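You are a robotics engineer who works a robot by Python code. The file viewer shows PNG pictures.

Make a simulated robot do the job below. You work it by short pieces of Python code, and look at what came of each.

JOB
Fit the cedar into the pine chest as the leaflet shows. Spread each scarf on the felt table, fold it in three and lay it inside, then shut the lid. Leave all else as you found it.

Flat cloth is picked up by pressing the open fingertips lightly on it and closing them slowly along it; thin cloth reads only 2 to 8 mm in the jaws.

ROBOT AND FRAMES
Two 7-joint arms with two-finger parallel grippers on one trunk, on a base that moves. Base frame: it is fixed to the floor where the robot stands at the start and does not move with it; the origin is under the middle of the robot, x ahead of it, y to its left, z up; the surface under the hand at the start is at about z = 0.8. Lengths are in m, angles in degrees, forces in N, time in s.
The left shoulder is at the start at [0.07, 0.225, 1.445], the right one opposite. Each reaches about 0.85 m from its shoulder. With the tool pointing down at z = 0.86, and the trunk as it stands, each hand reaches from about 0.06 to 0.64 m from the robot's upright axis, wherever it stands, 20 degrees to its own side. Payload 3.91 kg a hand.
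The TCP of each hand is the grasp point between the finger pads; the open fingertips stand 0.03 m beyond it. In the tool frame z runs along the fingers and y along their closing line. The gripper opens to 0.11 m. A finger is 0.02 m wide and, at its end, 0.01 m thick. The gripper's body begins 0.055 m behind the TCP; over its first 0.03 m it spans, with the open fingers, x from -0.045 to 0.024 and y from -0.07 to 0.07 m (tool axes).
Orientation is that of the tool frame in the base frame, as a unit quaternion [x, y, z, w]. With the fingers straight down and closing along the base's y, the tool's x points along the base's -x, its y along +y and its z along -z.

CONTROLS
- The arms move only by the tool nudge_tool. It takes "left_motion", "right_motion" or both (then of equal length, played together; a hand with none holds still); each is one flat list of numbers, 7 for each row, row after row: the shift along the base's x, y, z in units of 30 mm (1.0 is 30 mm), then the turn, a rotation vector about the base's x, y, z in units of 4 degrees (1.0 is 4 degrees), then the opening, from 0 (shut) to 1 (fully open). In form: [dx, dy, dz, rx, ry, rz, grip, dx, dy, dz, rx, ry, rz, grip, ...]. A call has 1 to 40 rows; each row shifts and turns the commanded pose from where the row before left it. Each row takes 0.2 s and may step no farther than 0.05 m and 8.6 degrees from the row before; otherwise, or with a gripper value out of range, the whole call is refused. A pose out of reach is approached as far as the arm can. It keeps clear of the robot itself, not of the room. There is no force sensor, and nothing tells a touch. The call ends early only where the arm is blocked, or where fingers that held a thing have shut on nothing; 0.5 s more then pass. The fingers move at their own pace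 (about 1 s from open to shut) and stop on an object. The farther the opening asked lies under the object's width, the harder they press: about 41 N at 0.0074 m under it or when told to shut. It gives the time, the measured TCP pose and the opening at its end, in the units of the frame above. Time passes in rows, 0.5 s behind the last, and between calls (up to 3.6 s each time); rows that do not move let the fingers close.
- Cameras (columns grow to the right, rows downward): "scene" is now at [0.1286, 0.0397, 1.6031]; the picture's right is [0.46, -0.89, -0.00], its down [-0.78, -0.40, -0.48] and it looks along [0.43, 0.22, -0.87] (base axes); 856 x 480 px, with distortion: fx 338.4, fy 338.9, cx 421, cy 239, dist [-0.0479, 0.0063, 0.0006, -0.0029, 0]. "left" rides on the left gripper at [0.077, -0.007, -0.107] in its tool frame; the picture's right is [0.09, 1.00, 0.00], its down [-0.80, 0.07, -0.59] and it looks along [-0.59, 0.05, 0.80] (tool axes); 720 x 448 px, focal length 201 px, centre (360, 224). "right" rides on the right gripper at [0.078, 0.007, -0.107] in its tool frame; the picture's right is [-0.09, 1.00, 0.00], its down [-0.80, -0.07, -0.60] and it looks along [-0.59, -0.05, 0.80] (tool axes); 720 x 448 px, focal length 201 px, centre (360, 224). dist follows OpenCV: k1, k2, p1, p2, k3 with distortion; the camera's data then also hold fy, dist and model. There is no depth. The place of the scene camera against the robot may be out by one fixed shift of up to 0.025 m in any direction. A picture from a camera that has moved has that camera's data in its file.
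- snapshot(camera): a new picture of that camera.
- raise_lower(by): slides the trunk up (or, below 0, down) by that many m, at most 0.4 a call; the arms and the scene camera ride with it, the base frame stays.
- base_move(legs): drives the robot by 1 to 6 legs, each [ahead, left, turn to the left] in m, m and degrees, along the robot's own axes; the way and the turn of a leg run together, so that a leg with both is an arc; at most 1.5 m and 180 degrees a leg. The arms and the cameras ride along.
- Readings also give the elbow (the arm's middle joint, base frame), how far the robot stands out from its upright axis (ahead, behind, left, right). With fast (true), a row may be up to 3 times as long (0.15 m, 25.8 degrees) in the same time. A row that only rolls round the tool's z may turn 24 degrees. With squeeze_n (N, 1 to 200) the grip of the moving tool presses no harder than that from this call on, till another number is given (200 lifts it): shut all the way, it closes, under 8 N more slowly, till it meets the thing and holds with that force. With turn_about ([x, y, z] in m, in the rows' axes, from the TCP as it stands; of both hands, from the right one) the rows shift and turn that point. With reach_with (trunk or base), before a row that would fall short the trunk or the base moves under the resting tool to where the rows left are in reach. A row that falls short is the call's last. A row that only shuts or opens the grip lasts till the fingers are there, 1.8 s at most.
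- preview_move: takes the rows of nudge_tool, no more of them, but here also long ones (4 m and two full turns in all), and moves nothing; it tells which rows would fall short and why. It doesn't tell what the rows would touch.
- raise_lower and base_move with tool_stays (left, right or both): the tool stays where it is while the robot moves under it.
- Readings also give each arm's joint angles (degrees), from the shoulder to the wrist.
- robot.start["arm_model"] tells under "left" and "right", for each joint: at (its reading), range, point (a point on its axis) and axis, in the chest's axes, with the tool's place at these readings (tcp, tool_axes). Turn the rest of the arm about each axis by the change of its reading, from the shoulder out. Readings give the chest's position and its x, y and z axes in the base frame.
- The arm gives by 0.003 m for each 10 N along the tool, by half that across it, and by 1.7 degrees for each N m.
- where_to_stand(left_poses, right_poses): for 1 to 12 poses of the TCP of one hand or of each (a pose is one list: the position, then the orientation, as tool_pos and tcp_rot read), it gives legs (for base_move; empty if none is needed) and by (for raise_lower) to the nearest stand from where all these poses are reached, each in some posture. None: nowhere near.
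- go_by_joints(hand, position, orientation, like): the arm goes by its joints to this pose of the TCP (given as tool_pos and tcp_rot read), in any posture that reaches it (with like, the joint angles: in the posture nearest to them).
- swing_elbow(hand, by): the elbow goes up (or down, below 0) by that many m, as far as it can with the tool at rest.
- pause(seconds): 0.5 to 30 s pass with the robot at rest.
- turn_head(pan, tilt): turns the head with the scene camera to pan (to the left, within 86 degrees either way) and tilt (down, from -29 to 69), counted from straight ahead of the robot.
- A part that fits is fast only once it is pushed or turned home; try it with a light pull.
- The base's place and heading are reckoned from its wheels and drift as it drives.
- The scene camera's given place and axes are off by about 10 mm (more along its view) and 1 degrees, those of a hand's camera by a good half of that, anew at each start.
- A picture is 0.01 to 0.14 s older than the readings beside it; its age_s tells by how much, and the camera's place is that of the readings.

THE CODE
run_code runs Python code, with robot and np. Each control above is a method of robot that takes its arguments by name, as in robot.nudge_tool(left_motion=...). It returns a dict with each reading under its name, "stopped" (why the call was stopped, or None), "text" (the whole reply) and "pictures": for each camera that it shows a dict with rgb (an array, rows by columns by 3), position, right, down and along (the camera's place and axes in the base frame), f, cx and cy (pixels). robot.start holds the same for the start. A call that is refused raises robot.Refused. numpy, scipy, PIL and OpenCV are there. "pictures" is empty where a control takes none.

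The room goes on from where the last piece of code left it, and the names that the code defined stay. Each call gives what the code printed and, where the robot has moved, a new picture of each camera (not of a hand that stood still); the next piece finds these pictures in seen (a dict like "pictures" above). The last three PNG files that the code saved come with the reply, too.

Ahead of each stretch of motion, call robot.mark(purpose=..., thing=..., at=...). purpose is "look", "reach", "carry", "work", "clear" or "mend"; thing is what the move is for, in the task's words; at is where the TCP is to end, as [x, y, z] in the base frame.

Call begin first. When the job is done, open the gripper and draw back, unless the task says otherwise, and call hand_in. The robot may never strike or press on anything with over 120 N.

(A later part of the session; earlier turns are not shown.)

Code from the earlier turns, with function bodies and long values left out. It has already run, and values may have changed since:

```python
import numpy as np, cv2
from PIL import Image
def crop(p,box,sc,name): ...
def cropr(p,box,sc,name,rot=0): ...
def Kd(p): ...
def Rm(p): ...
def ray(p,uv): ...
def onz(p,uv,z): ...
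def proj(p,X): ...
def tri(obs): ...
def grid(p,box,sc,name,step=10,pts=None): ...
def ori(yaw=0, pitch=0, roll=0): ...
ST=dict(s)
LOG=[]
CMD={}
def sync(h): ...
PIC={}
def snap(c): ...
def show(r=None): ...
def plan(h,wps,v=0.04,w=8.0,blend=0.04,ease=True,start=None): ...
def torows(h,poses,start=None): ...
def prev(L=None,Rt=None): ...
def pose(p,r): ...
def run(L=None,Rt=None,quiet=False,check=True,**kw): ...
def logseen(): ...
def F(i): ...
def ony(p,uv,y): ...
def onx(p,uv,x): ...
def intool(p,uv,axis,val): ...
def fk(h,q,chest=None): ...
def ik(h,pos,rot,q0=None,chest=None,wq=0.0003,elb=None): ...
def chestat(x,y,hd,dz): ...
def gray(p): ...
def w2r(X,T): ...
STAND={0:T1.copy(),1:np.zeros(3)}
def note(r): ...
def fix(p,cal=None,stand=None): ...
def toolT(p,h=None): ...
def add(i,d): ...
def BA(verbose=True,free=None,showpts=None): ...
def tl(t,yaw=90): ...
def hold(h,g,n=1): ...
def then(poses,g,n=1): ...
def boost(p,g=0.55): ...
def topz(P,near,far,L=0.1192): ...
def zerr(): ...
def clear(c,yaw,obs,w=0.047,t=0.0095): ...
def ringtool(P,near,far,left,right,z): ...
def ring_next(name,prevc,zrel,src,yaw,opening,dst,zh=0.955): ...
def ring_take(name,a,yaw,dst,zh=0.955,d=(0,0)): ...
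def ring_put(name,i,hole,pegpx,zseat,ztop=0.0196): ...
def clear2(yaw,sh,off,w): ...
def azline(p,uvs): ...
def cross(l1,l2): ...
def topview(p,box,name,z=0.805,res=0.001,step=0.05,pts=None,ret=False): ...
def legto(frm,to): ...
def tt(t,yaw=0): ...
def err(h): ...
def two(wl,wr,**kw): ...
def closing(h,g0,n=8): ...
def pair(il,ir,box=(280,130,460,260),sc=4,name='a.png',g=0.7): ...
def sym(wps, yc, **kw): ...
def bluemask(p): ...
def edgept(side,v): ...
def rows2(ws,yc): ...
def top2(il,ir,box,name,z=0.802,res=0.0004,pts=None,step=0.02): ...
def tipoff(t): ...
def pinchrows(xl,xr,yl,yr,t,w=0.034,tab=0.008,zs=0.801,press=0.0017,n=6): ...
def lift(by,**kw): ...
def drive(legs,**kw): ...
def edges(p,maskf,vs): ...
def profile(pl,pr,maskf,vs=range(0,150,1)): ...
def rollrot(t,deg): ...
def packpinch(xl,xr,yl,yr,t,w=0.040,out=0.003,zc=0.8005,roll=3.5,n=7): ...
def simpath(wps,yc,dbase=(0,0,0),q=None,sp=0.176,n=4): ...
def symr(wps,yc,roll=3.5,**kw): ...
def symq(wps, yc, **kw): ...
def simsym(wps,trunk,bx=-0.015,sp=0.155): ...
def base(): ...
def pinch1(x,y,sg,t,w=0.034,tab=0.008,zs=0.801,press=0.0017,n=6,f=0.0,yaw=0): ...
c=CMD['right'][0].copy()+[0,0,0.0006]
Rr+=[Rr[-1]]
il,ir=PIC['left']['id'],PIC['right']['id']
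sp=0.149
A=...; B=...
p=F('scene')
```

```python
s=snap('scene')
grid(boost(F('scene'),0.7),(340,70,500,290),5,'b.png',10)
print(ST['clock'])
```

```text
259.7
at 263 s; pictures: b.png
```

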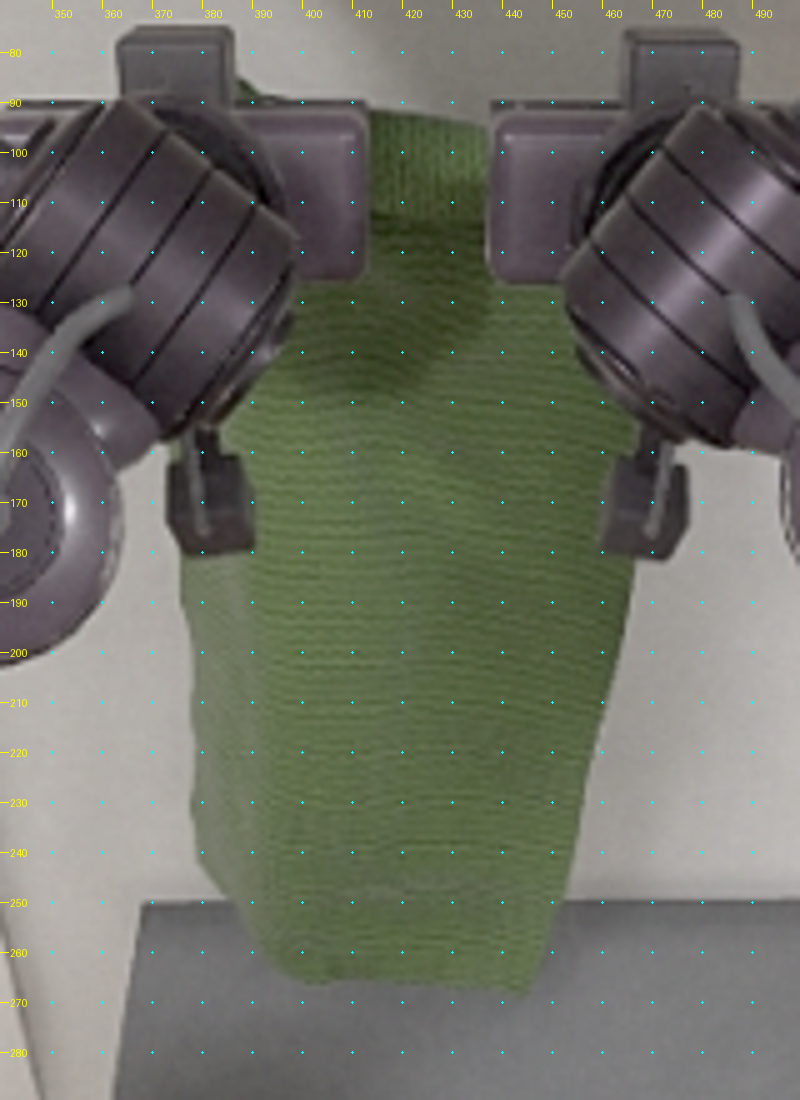

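```python
leg=legto(base(),(-0.015,0.862,0.0)); print(leg)
robot.mark(purpose='carry',thing='green scarf to the free part of the felt table',at=[0.725,0.935,1.30])
drive([leg]); STAND[6]=np.zeros(3); CUR=6
```

```text
[-0.00345542812371519, -0.29269713317192747, -0.1]
stopped: None | t 265.7 | base [-0.0161, 0.866, -0.3] trunk [-0.824, 0.116] out [0.77, 0.26, 0.38, 0.4]
left [0.7211, 0.9382, 1.2991] [-0.001, 0.767, -0.003, 0.642] w 0.0022 err mm [0. 0. 0.] deg [0. 0. 0.] j [56.1, 18.0, -46.6, 88.9, 11.5, -59.3, 39.2] elb [0.3, 1.167, 1.179]
right [0.7198, 0.79, 1.3] [0.0, 0.767, 0.0, 0.642] w 0.002 err mm [0. 0. 0.] deg [0. 0. 0.] j [61.3, 22.6, -52.6, 89.3, 3.9, -59.9, 52.6] elb [0.303, 0.537, 1.204]
pics {'scene': 127, 'right': 125, 'left': 126}
at 266 s; pictures: scene, right, left
```

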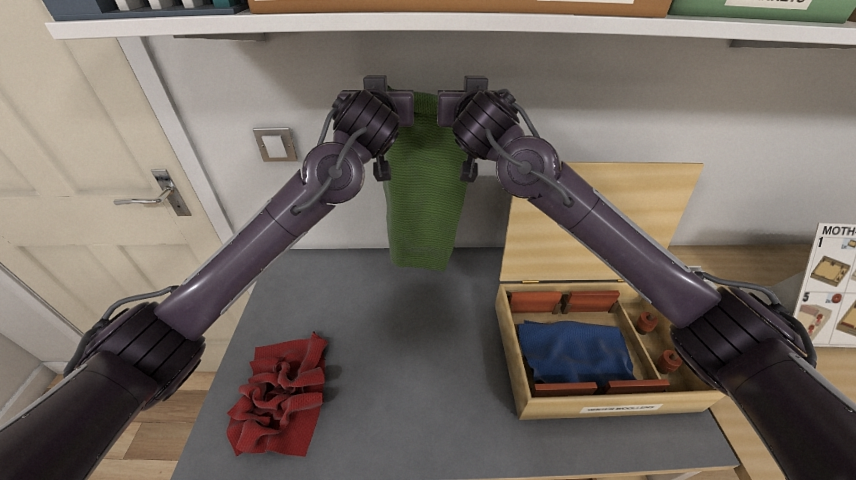

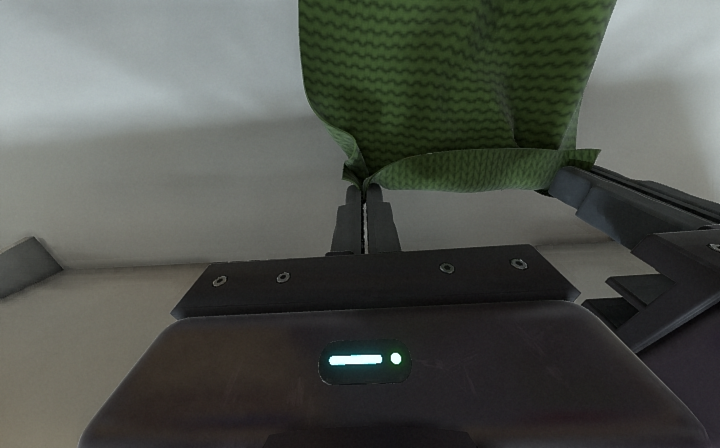

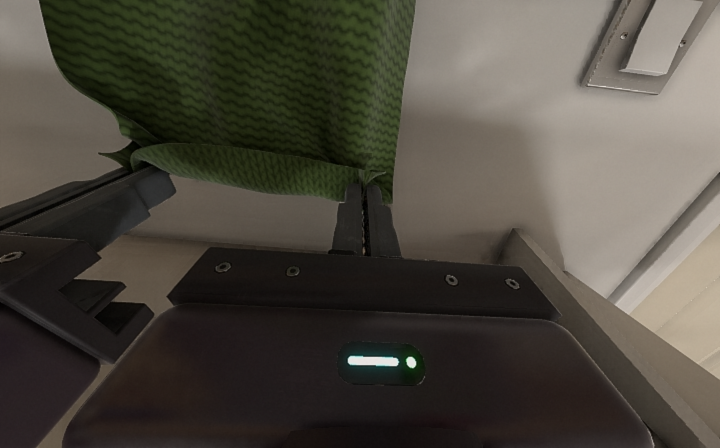

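```python
s=snap('scene'); l=snap('left'); r_=snap('right')
grid(boost(F('scene'),0.7),(340,70,500,290),5,'b.png',10)
Image.fromarray(np.hstack([boost(l,0.6)['rgb'],boost(r_,0.6)['rgb']])).save('lr.png')
```

```text
at 269 s; pictures: b.png, lr.png
```

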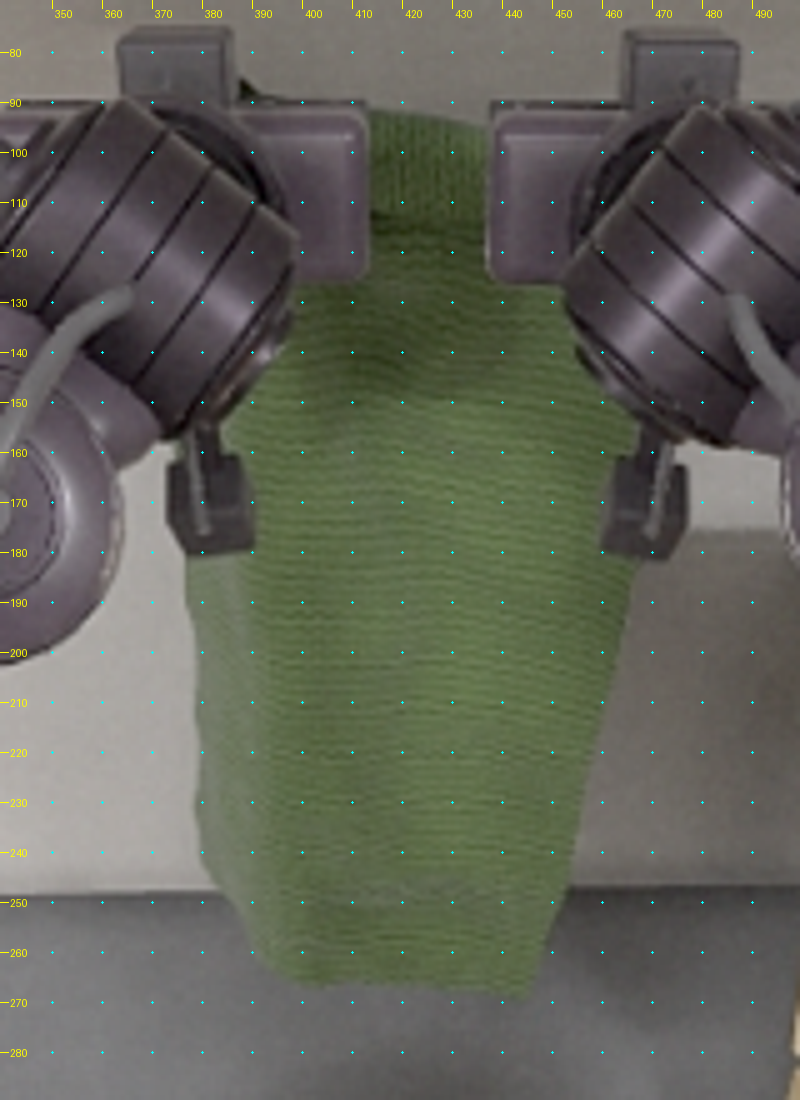

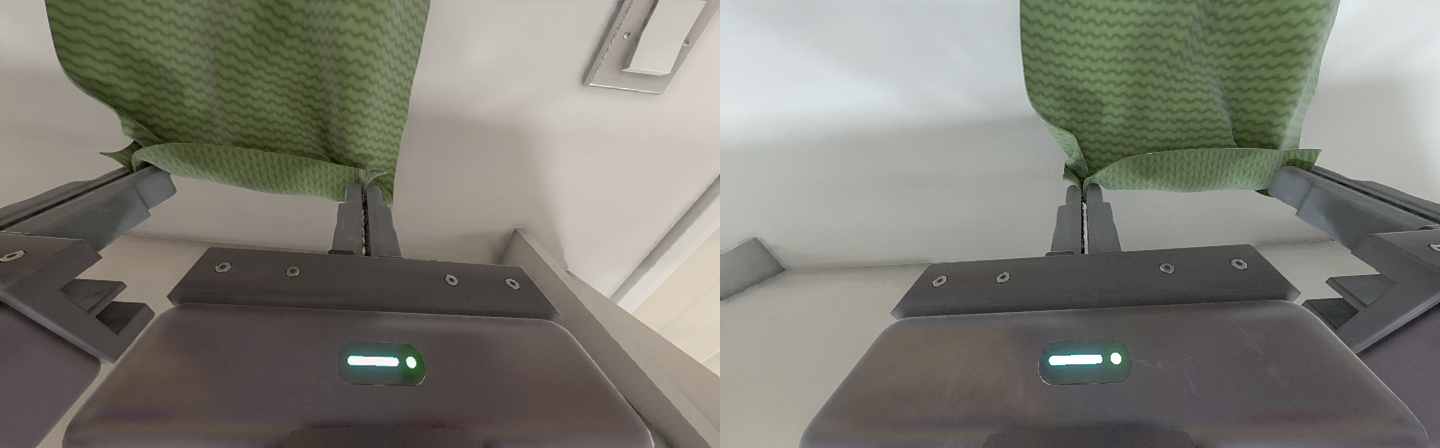

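```python
CMD['left'][2]=0;CMD['right'][2]=0
sp=0.149; yc=0.862
A,B=symq([(0.745,sp,1.275,78,0,0,0.016),(0.737,sp,1.24,75,0,0,0.016),(0.56,sp,1.09,55,0,0,0.024)],yc,blend=0.03)
print(len(A))
robot.mark(purpose='work',thing='green scarf: spread it on the felt table',at=[0.307,yc+sp/2,0.84])
run(A,B)
s=snap('scene')
Image.fromarray(boost(s,0.75)['rgb'][150:400,250:600]).resize((1400,1000),Image.LANCZOS).save('s.png')
```

```text
16
stopped: None | t 273.7 | base [-0.0161, 0.8657, -0.4] trunk [-0.824, 0.116] out [0.61, 0.26, 0.43, 0.44]
left [0.5597, 0.9343, 1.0908] [0.003, 0.887, 0.001, 0.463] w 0.002 err mm [-0.3 -2.2  0.8] deg [ 0.3 -0.1 -0.3] j [30.7, 28.3, -52.4, 112.6, 15.6, -75.5, 42.0] elb [0.201, 1.216, 1.102]
right [0.5591, 0.7858, 1.0907] [0.0, 0.887, 0.001, 0.462] w 0.002 err mm [-0.9 -1.7  0.7] deg [ 0.1 -0.   0.1] j [32.7, 31.1, -51.1, 113.1, -0.6, -75.1, 58.0] elb [0.202, 0.496, 1.113]
pics {'scene': 128, 'right': 130, 'left': 129}
at 274 s; pictures: scene, right, left, s.png
```

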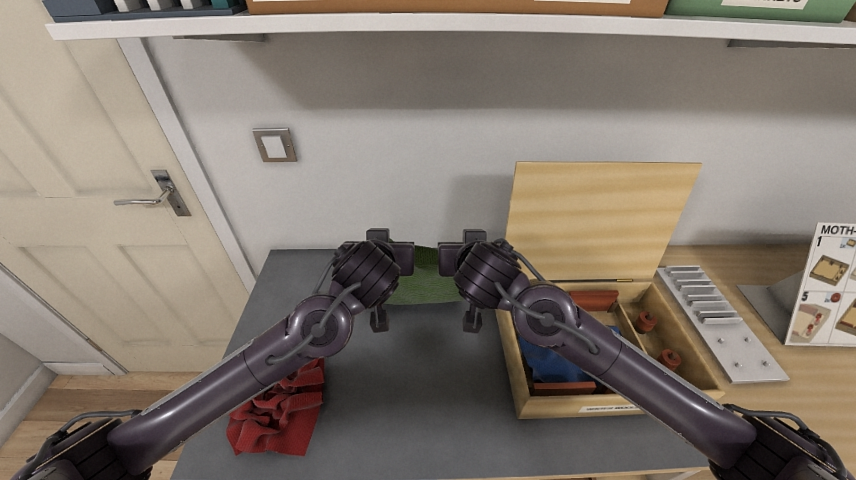

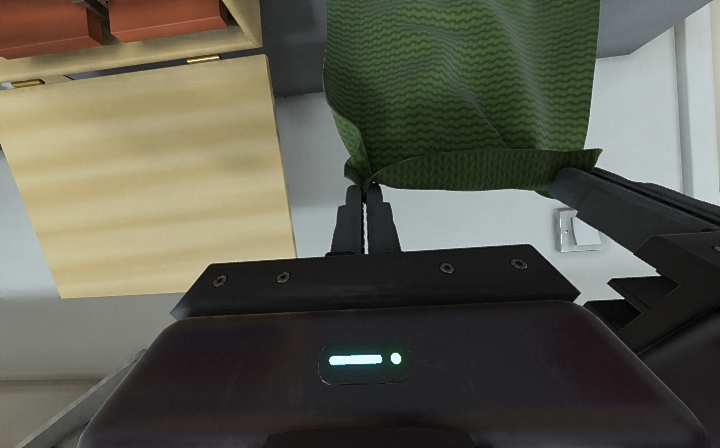

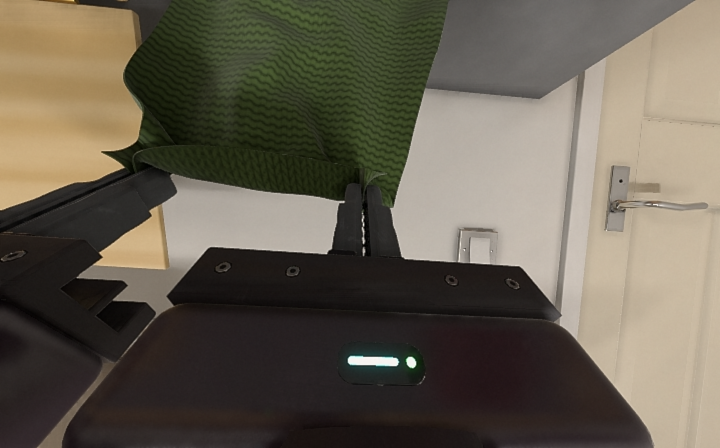

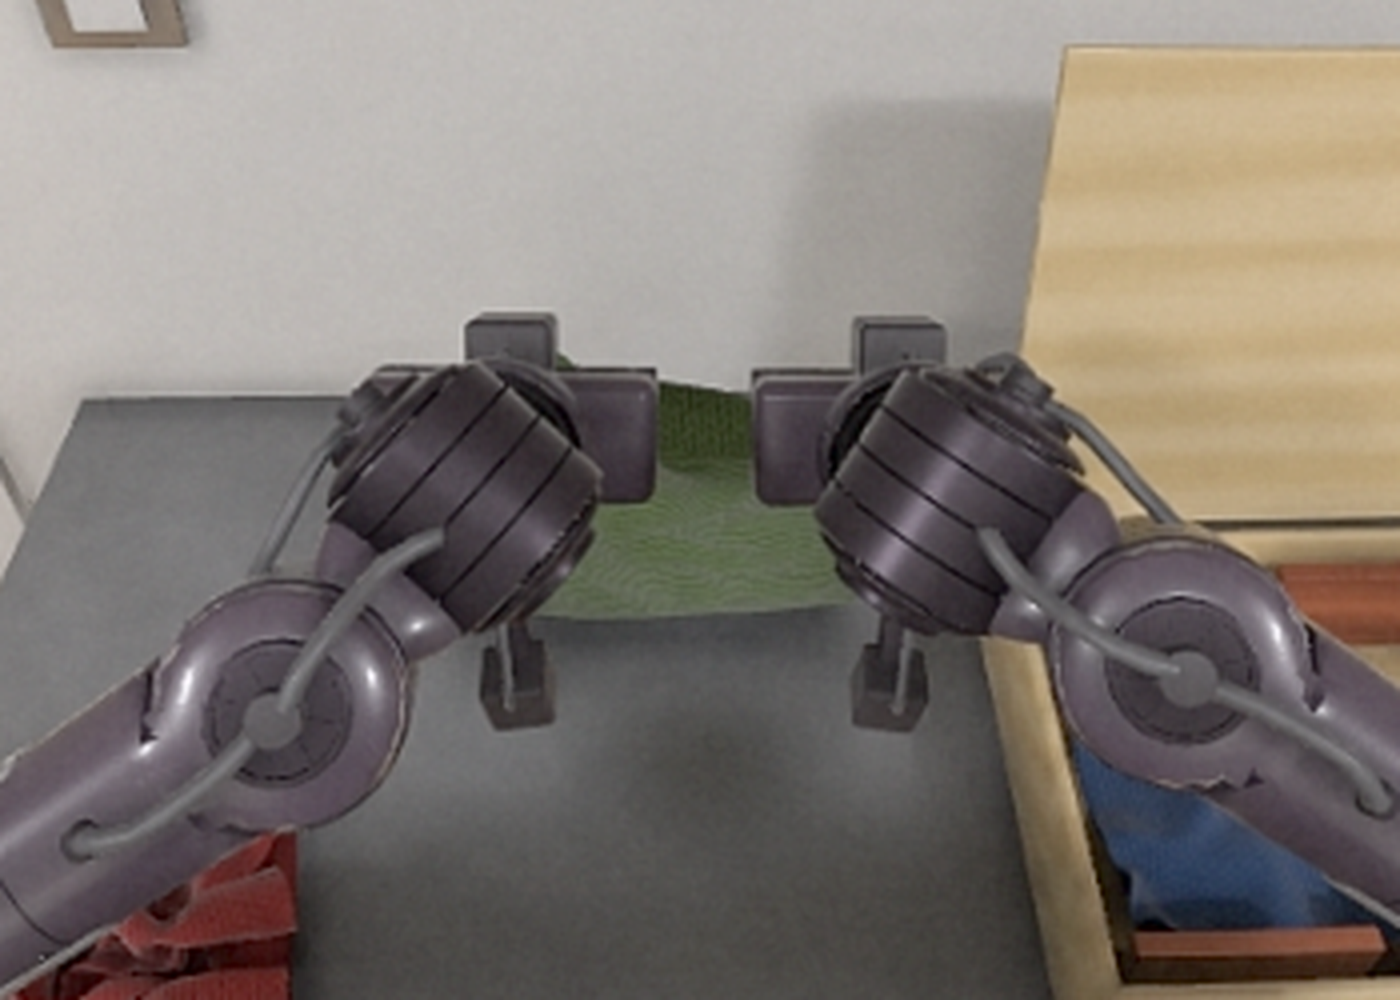

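```python
A,B=symq([(0.40,sp,0.94,35,0,0,0.024),(0.329,sp,0.864,26,0,0,0.02),(0.308,sp,0.842,24,0,0,0.014)],yc,blend=0.03)
print(len(A))
run(A,B)
s=snap('scene')
topview(boost(F('scene'),0.7),(0.27,0.88,0.65,1.08),'b.png',z=0.803,res=0.0006,step=0.02)
```

```text
18
stopped: None | t 277.8 | base [-0.0161, 0.8657, -0.4] trunk [-0.824, 0.116] out [0.35, 0.26, 0.46, 0.48]
left [0.3074, 0.9337, 0.8426] [0.0, 0.978, -0.001, 0.208] w 0.002 err mm [-0.6 -2.8  0.6] deg [-0.1 -0.  -0. ] j [5.3, 36.9, -69.5, 114.7, 21.1, -73.2, 53.7] elb [0.082, 1.253, 1.079]
right [0.3066, 0.7862, 0.843] [0.001, 0.978, 0.0, 0.208] w 0.002 err mm [-1.4 -1.3  1. ] deg [ 0.  -0.  -0.1] j [10.0, 40.2, -71.2, 115.7, 5.9, -73.3, 69.9] elb [0.097, 0.459, 1.092]
pics {'scene': 131, 'right': 130, 'left': 129}
at 278 s; pictures: scene, right, left, b.png
```

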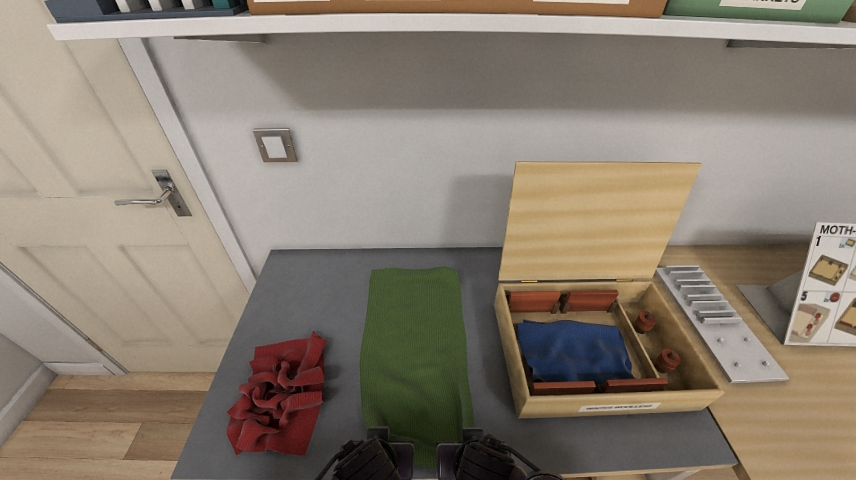

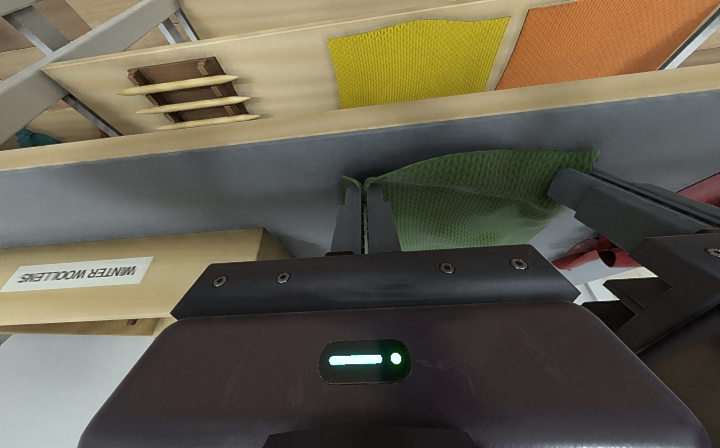

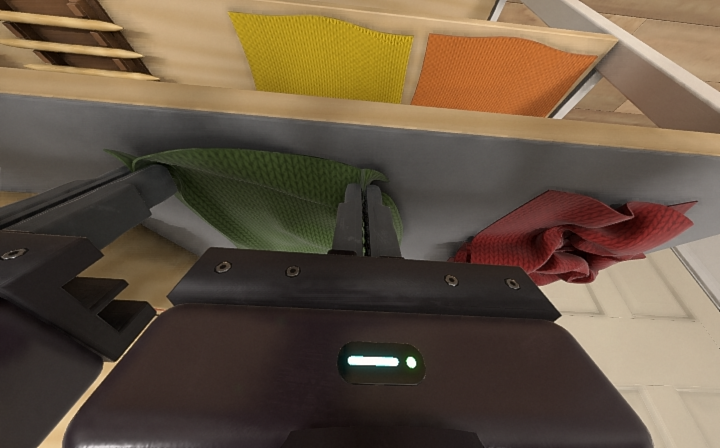

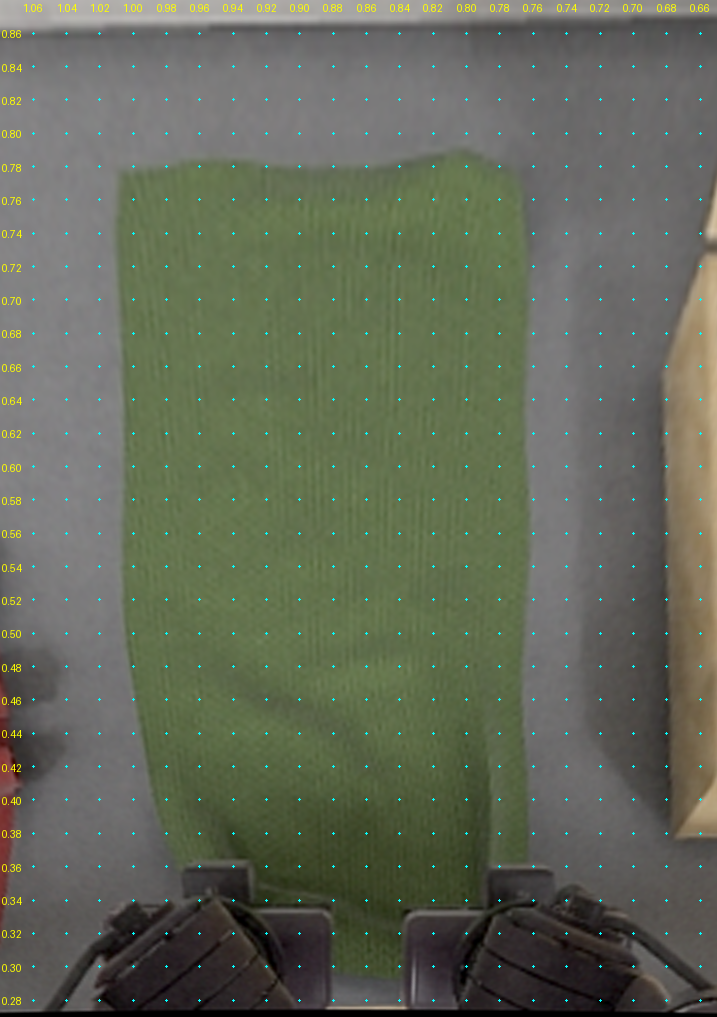

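```python
logseen()
ims=[LOG[i]['rgb'].astype(float) for i in range(len(LOG)-4,len(LOG)) if LOG[i]['cam']=='scene']
for k in range(3): ims.append(snap('scene')['rgb'].astype(float))
p=dict(F('scene')); p['rgb']=np.mean(ims,0).astype(np.uint8)
grid(boost(p,0.7),(360,255,475,300),12,'a.png',10)
grid(boost(F(76),0.7),(365,240,490,285),12,'b.png',10)
```

```text
{'scene': 133, 'right': 134, 'left': 135}
at 278 s; pictures: a.png, b.png
```

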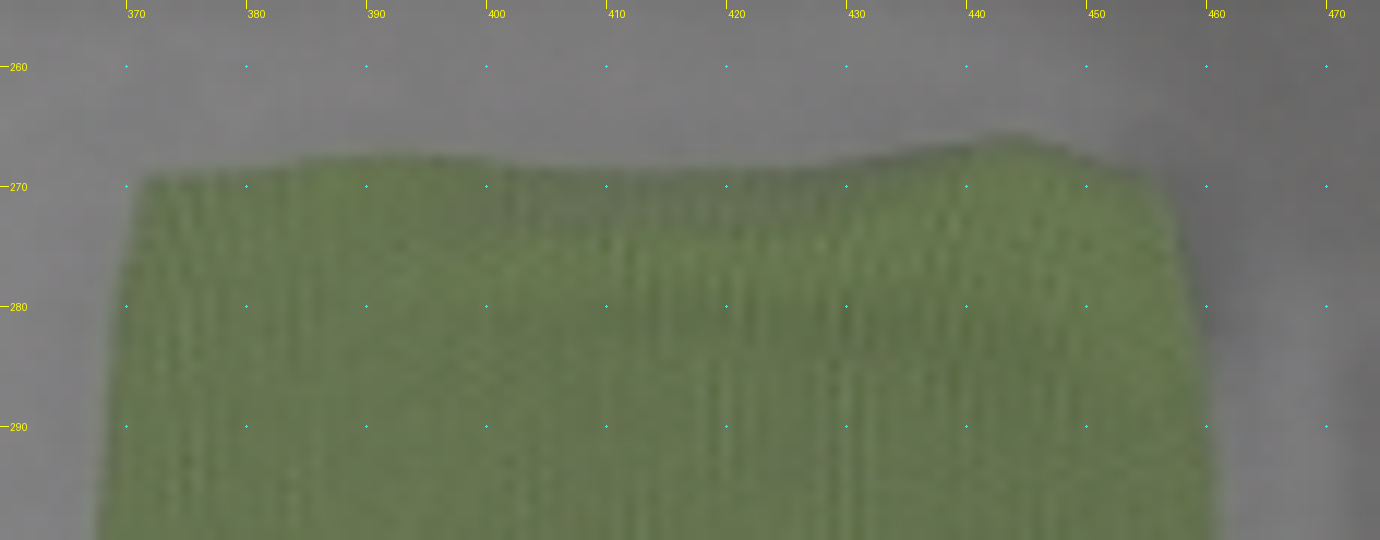

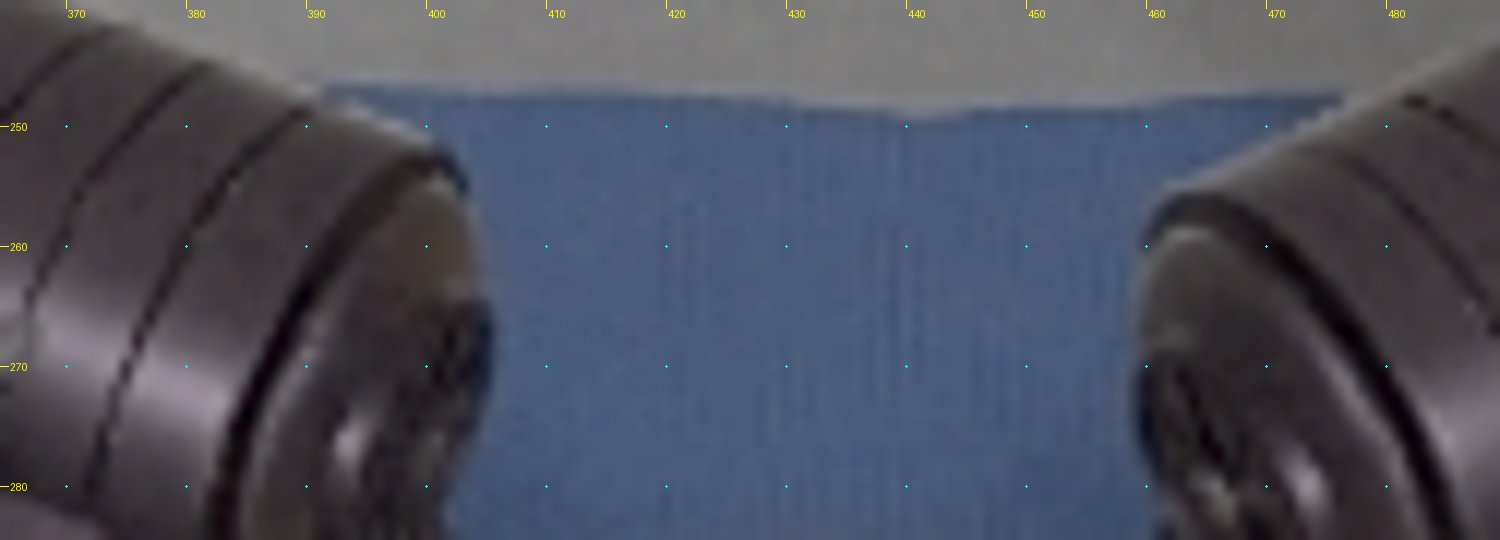

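```python
yc=0.884
A,B=symq([(0.289,sp,0.840,24,0,0,0.009)],yc,blend=0)
print(len(A),prev(A,B))
run(A,B)
ims=[snap('scene')['rgb'].astype(float) for k in range(4)]
p=dict(F('scene')); p['rgb']=np.mean(ims,0).astype(np.uint8)
grid(boost(p,0.7),(360,255,475,300),12,'a.png',10)
topview(boost(p,0.7),(0.27,0.88,0.65,1.08),'b.png',z=0.803,res=0.0006,step=0.02)
```

```text
5 every row is in reach
stopped: None | t 279.3 | base [-0.0161, 0.8657, -0.4] trunk [-0.824, 0.116] out [0.33, 0.26, 0.48, 0.46]
left [0.2884, 0.9565, 0.841] [0.0, 0.978, -0.001, 0.208] w 0.002 err mm [-0.6 -2.   1. ] deg [-0.1 -0.  -0. ] j [3.6, 42.1, -71.2, 118.0, 23.4, -70.9, 54.2] elb [0.073, 1.276, 1.095]
right [0.2874, 0.8083, 0.8412] [0.0, 0.978, -0.001, 0.208] w 0.002 err mm [-1.6 -1.2  1.2] deg [-0.1 -0.  -0. ] j [16.3, 38.2, -82.2, 115.1, 12.1, -76.0, 71.9] elb [0.121, 0.468, 1.092]
pics {'scene': 138, 'right': 134, 'left': 135}
at 279 s; pictures: scene, right, left, a.png, b.png
```

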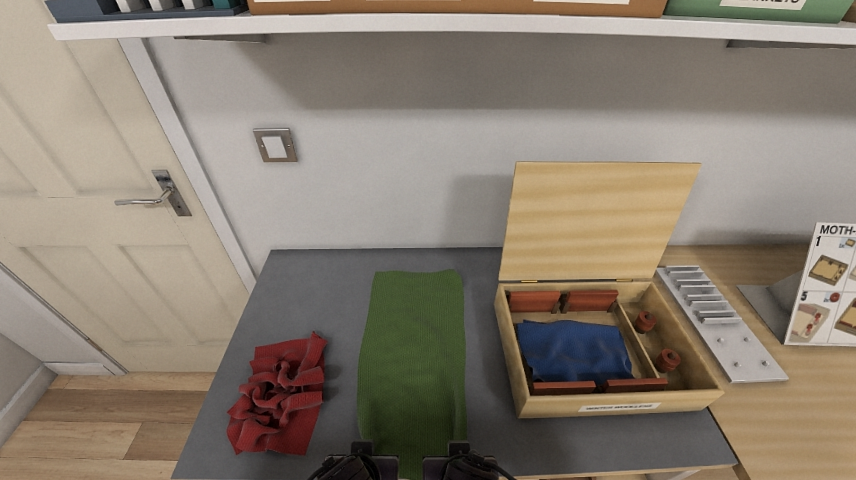

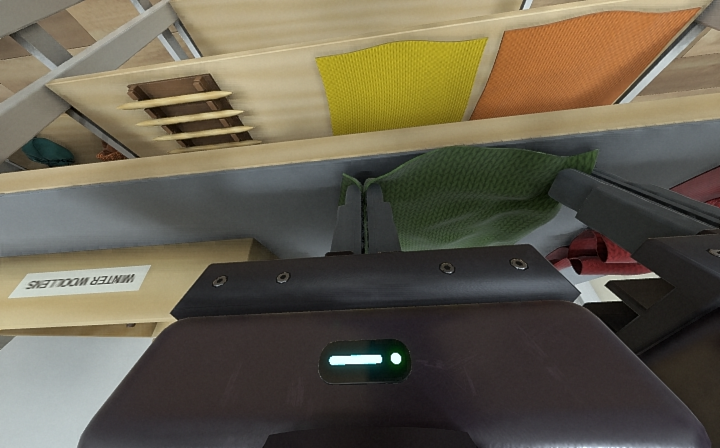

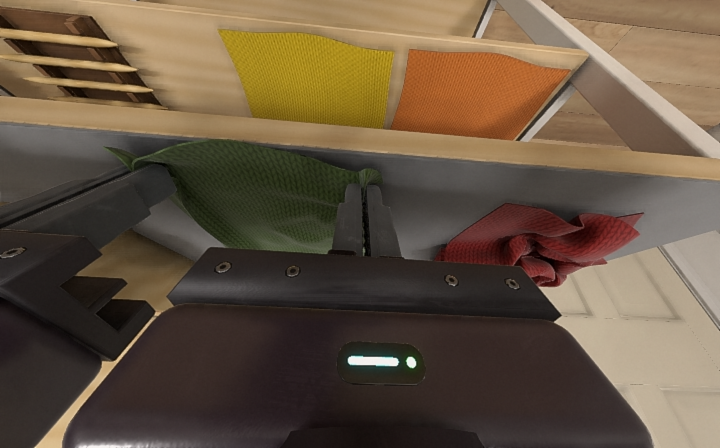

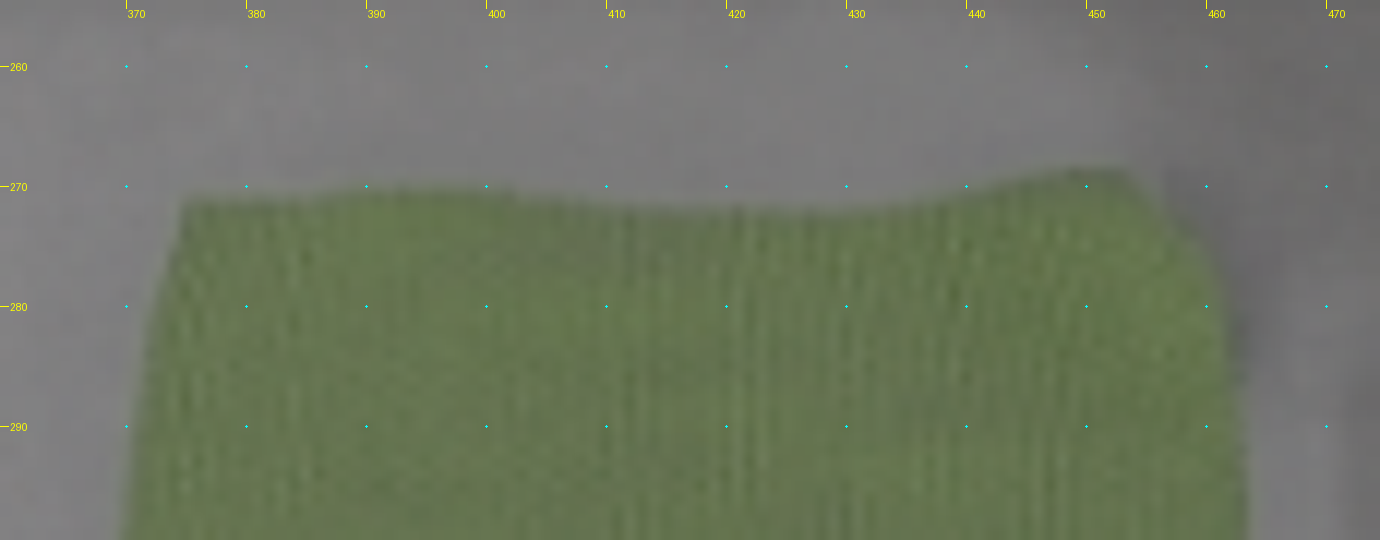

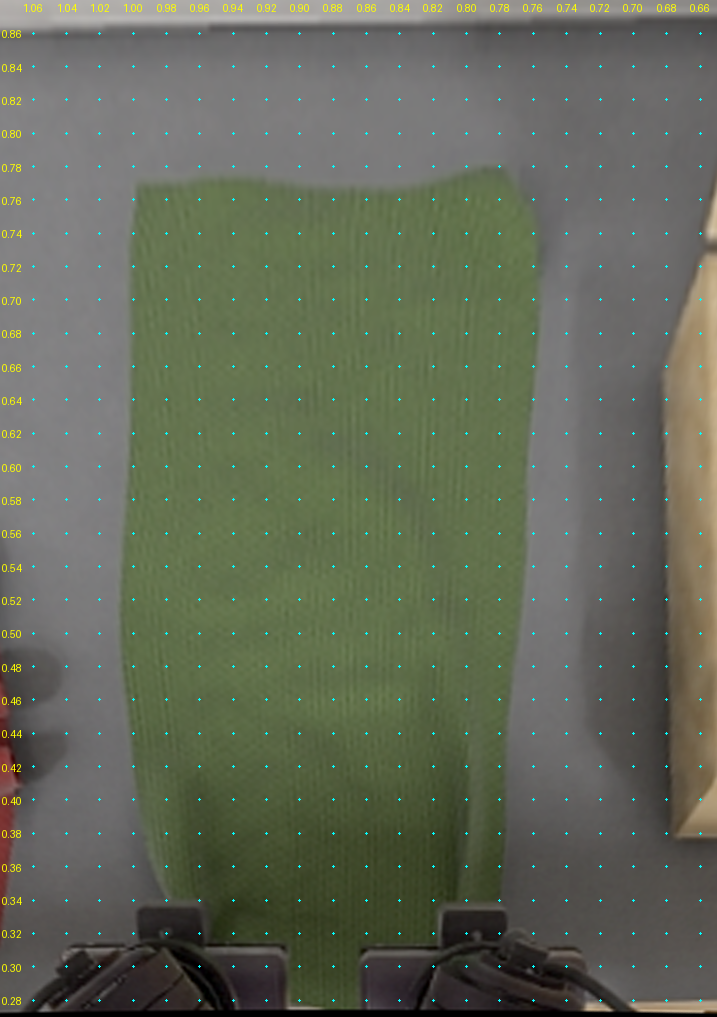

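```python
x0=0.2905
ws=[(x0,sp,0.8355,24,0),(x0,sp,0.8315,24,0),(x0,sp,0.8308,24,0)]
for k in range(1,6):
    w=0.042*k/5; ws.append((x0,sp+min(w,0.040),0.8308,24,w))
ws+=[(x0,sp+0.041,0.8308,24,0.042),(x0,sp+0.041,0.837,24,0.042),(x0,sp+0.040,0.850,25,0.040),(x0+0.001,sp+0.039,0.862,26,0.038)]
A,B=rows2(ws,yc+0.001)
robot.mark(purpose='clear',thing='green scarf: let go, spread flat',at=[x0,yc+0.094,0.862])
run(A,B)
s=snap('scene'); l=snap('left'); r_=snap('right')
il,ir=PIC['left']['id'],PIC['right']['id']
top2(il,ir,(0.25,0.42,0.72,1.05),'a.png',z=0.801,res=0.0003)
topview(boost(F('scene'),0.7),(0.27,0.88,0.65,1.08),'b.png',z=0.803,res=0.0006,step=0.02)
```

```text
stopped: None | t 282.3 | base [-0.0161, 0.8657, -0.4] trunk [-0.824, 0.116] out [0.33, 0.26, 0.5, 0.48]
left [0.2912, 0.9769, 0.8628] [0.001, 0.975, 0.0, 0.224] w 0.0385 err mm [-0.3 -2.1  0.8] deg [ 0.   0.1 -0.1] j [3.4, 47.3, -70.7, 123.0, 24.9, -70.7, 53.4] elb [0.072, 1.296, 1.112]
right [0.2899, 0.7897, 0.8634] [0.0, 0.975, -0.001, 0.224] w 0.0377 err mm [-1.6 -1.3  1.4] deg [-0.1  0.1 -0. ] j [18.8, 43.1, -84.4, 120.4, 14.6, -76.5, 71.4] elb [0.125, 0.448, 1.109]
pics {'scene': 142, 'right': 134, 'left': 135}
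at 282 s; pictures: scene, right, left, a.png, b.png
```

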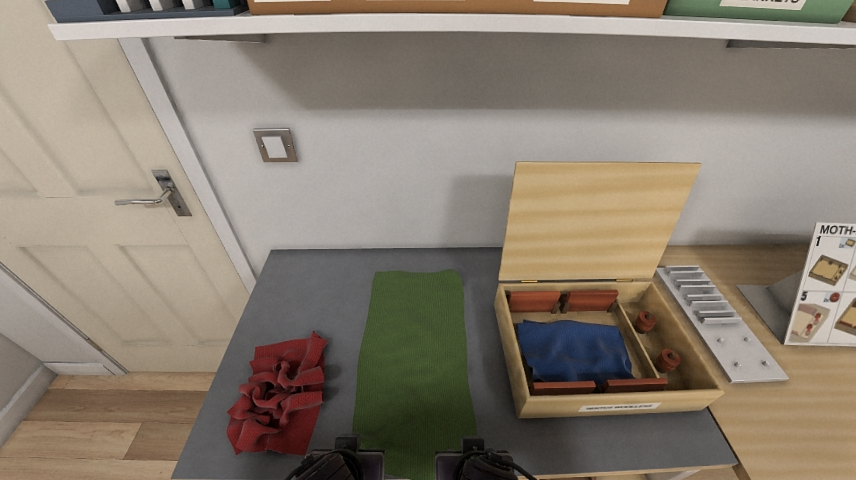

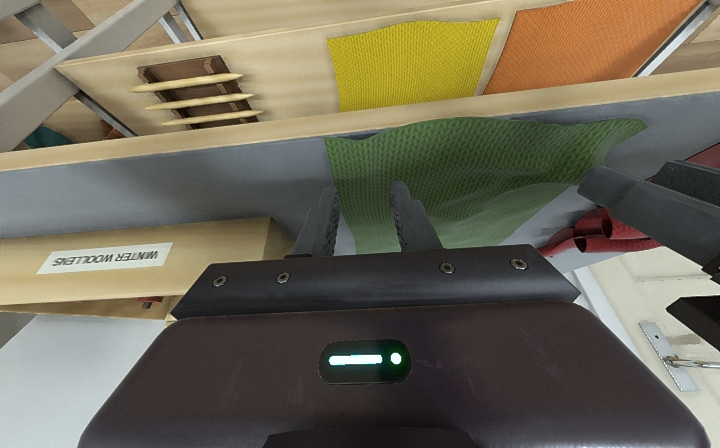

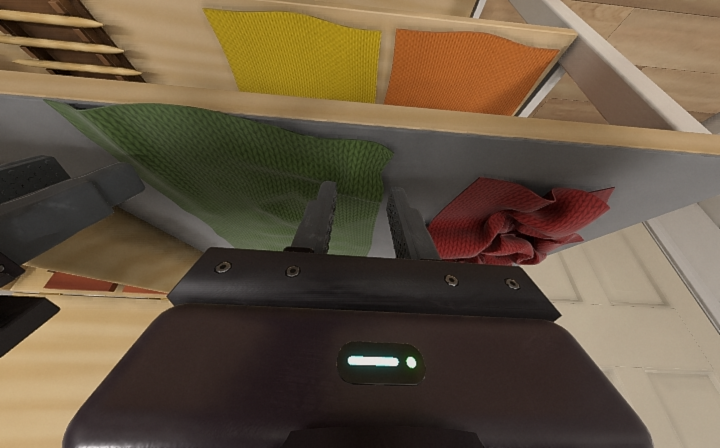

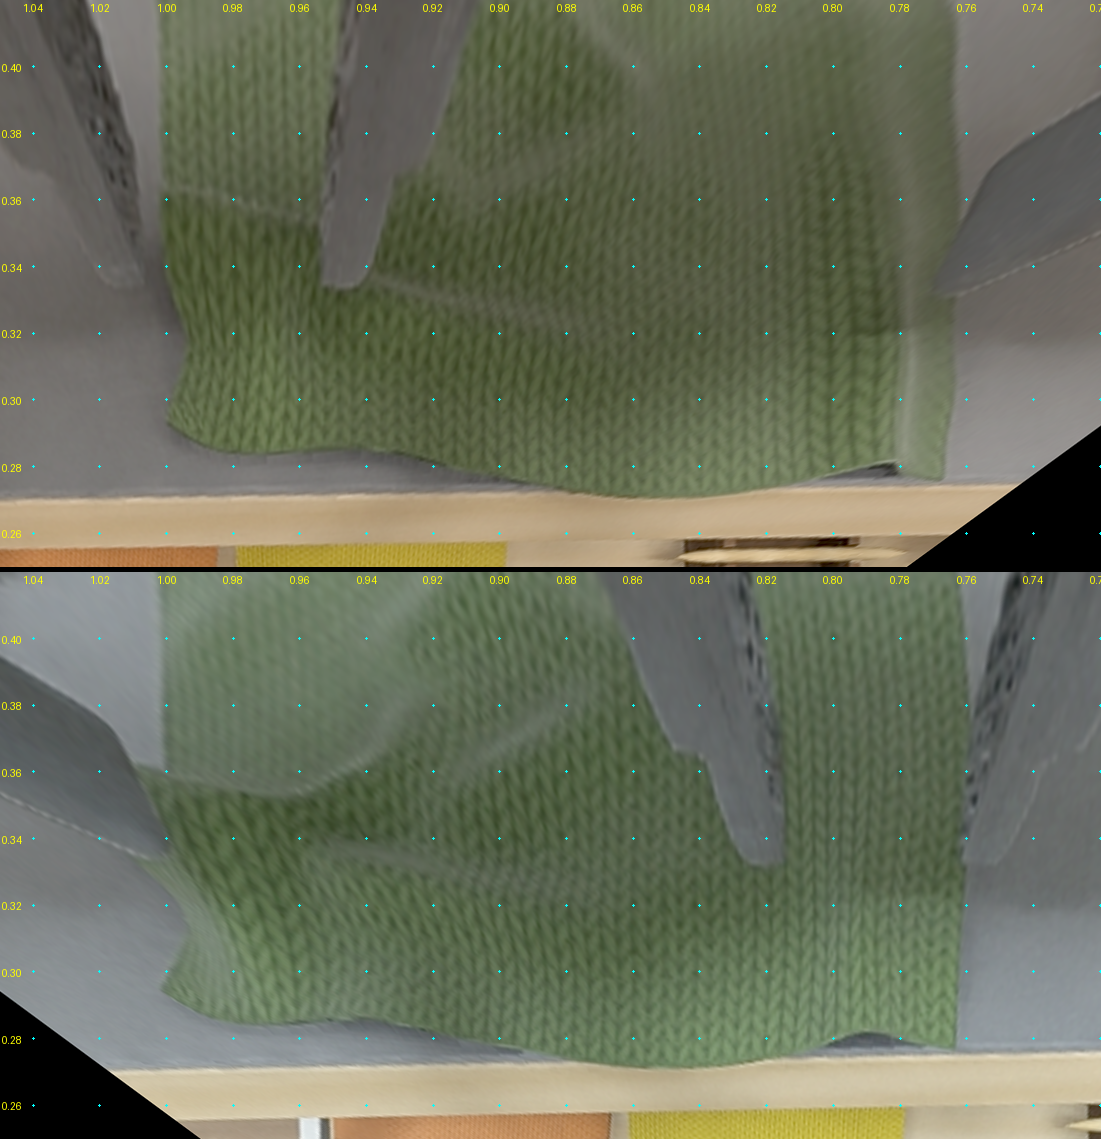

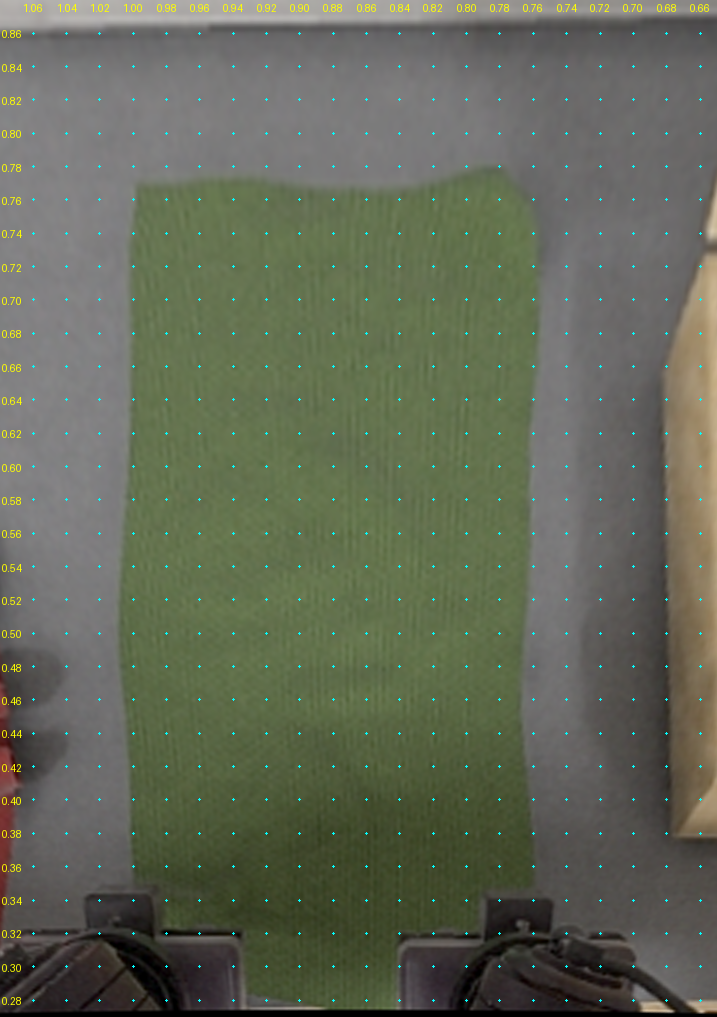

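```python
dl,cl=pinch1(0.2995,0.997+0.002,1,25,w=0.036,tab=0.010,press=0.0028,n=7,f=1.0)
dr,cr=pinch1(0.2935,0.763+0.0013,-1,25,w=0.036,tab=0.010,press=0.0032,n=7,f=1.0)
print(dl[-1][0],dr[-1][0],cl[-1][0],cr[-1][0])
robot.mark(purpose='reach',thing='green scarf: near corners, to fold it',at=[float(v) for v in cl[-1][0]])
run(dl+[dl[-1]]+cl+[cl[-1]],dr+[dr[-1]]+cr+[cr[-1]])
l=snap('left'); r_=snap('right')
il,ir=PIC['left']['id'],PIC['right']['id']
grid(boost(F(il),0.7),(300,140,440,260),6,'b.png',10)
grid(boost(F(ir),0.7),(285,140,425,260),6,'c.png',10)
```

```text
[0.2959 0.971  0.8296] [0.2899 0.7923 0.8292] [0.2959 0.955  0.8296] [0.2899 0.8083 0.8292]
stopped: None | t 285.5 | base [-0.016, 0.8657, -0.4] trunk [-0.824, 0.116] out [0.34, 0.26, 0.48, 0.46]
left [0.2959, 0.9532, 0.8326] [0.002, 0.976, 0.002, 0.219] w 0.0022 err mm [ 0.  -1.8  3. ] deg [ 0.3 -0.3 -0.2] j [5.2, 40.7, -73.1, 115.2, 26.1, -69.7, 52.5] elb [0.08, 1.27, 1.091]
right [0.2887, 0.8072, 0.8327] [0.001, 0.976, -0.002, 0.219] w 0.0022 err mm [-1.2 -1.1  3.5] deg [-0.2 -0.3 -0.2] j [18.9, 38.0, -86.5, 113.3, 16.1, -74.6, 71.5] elb [0.13, 0.469, 1.094]
pics {'scene': 143, 'right': 145, 'left': 144}
at 286 s; pictures: scene, right, left, b.png, c.png
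```

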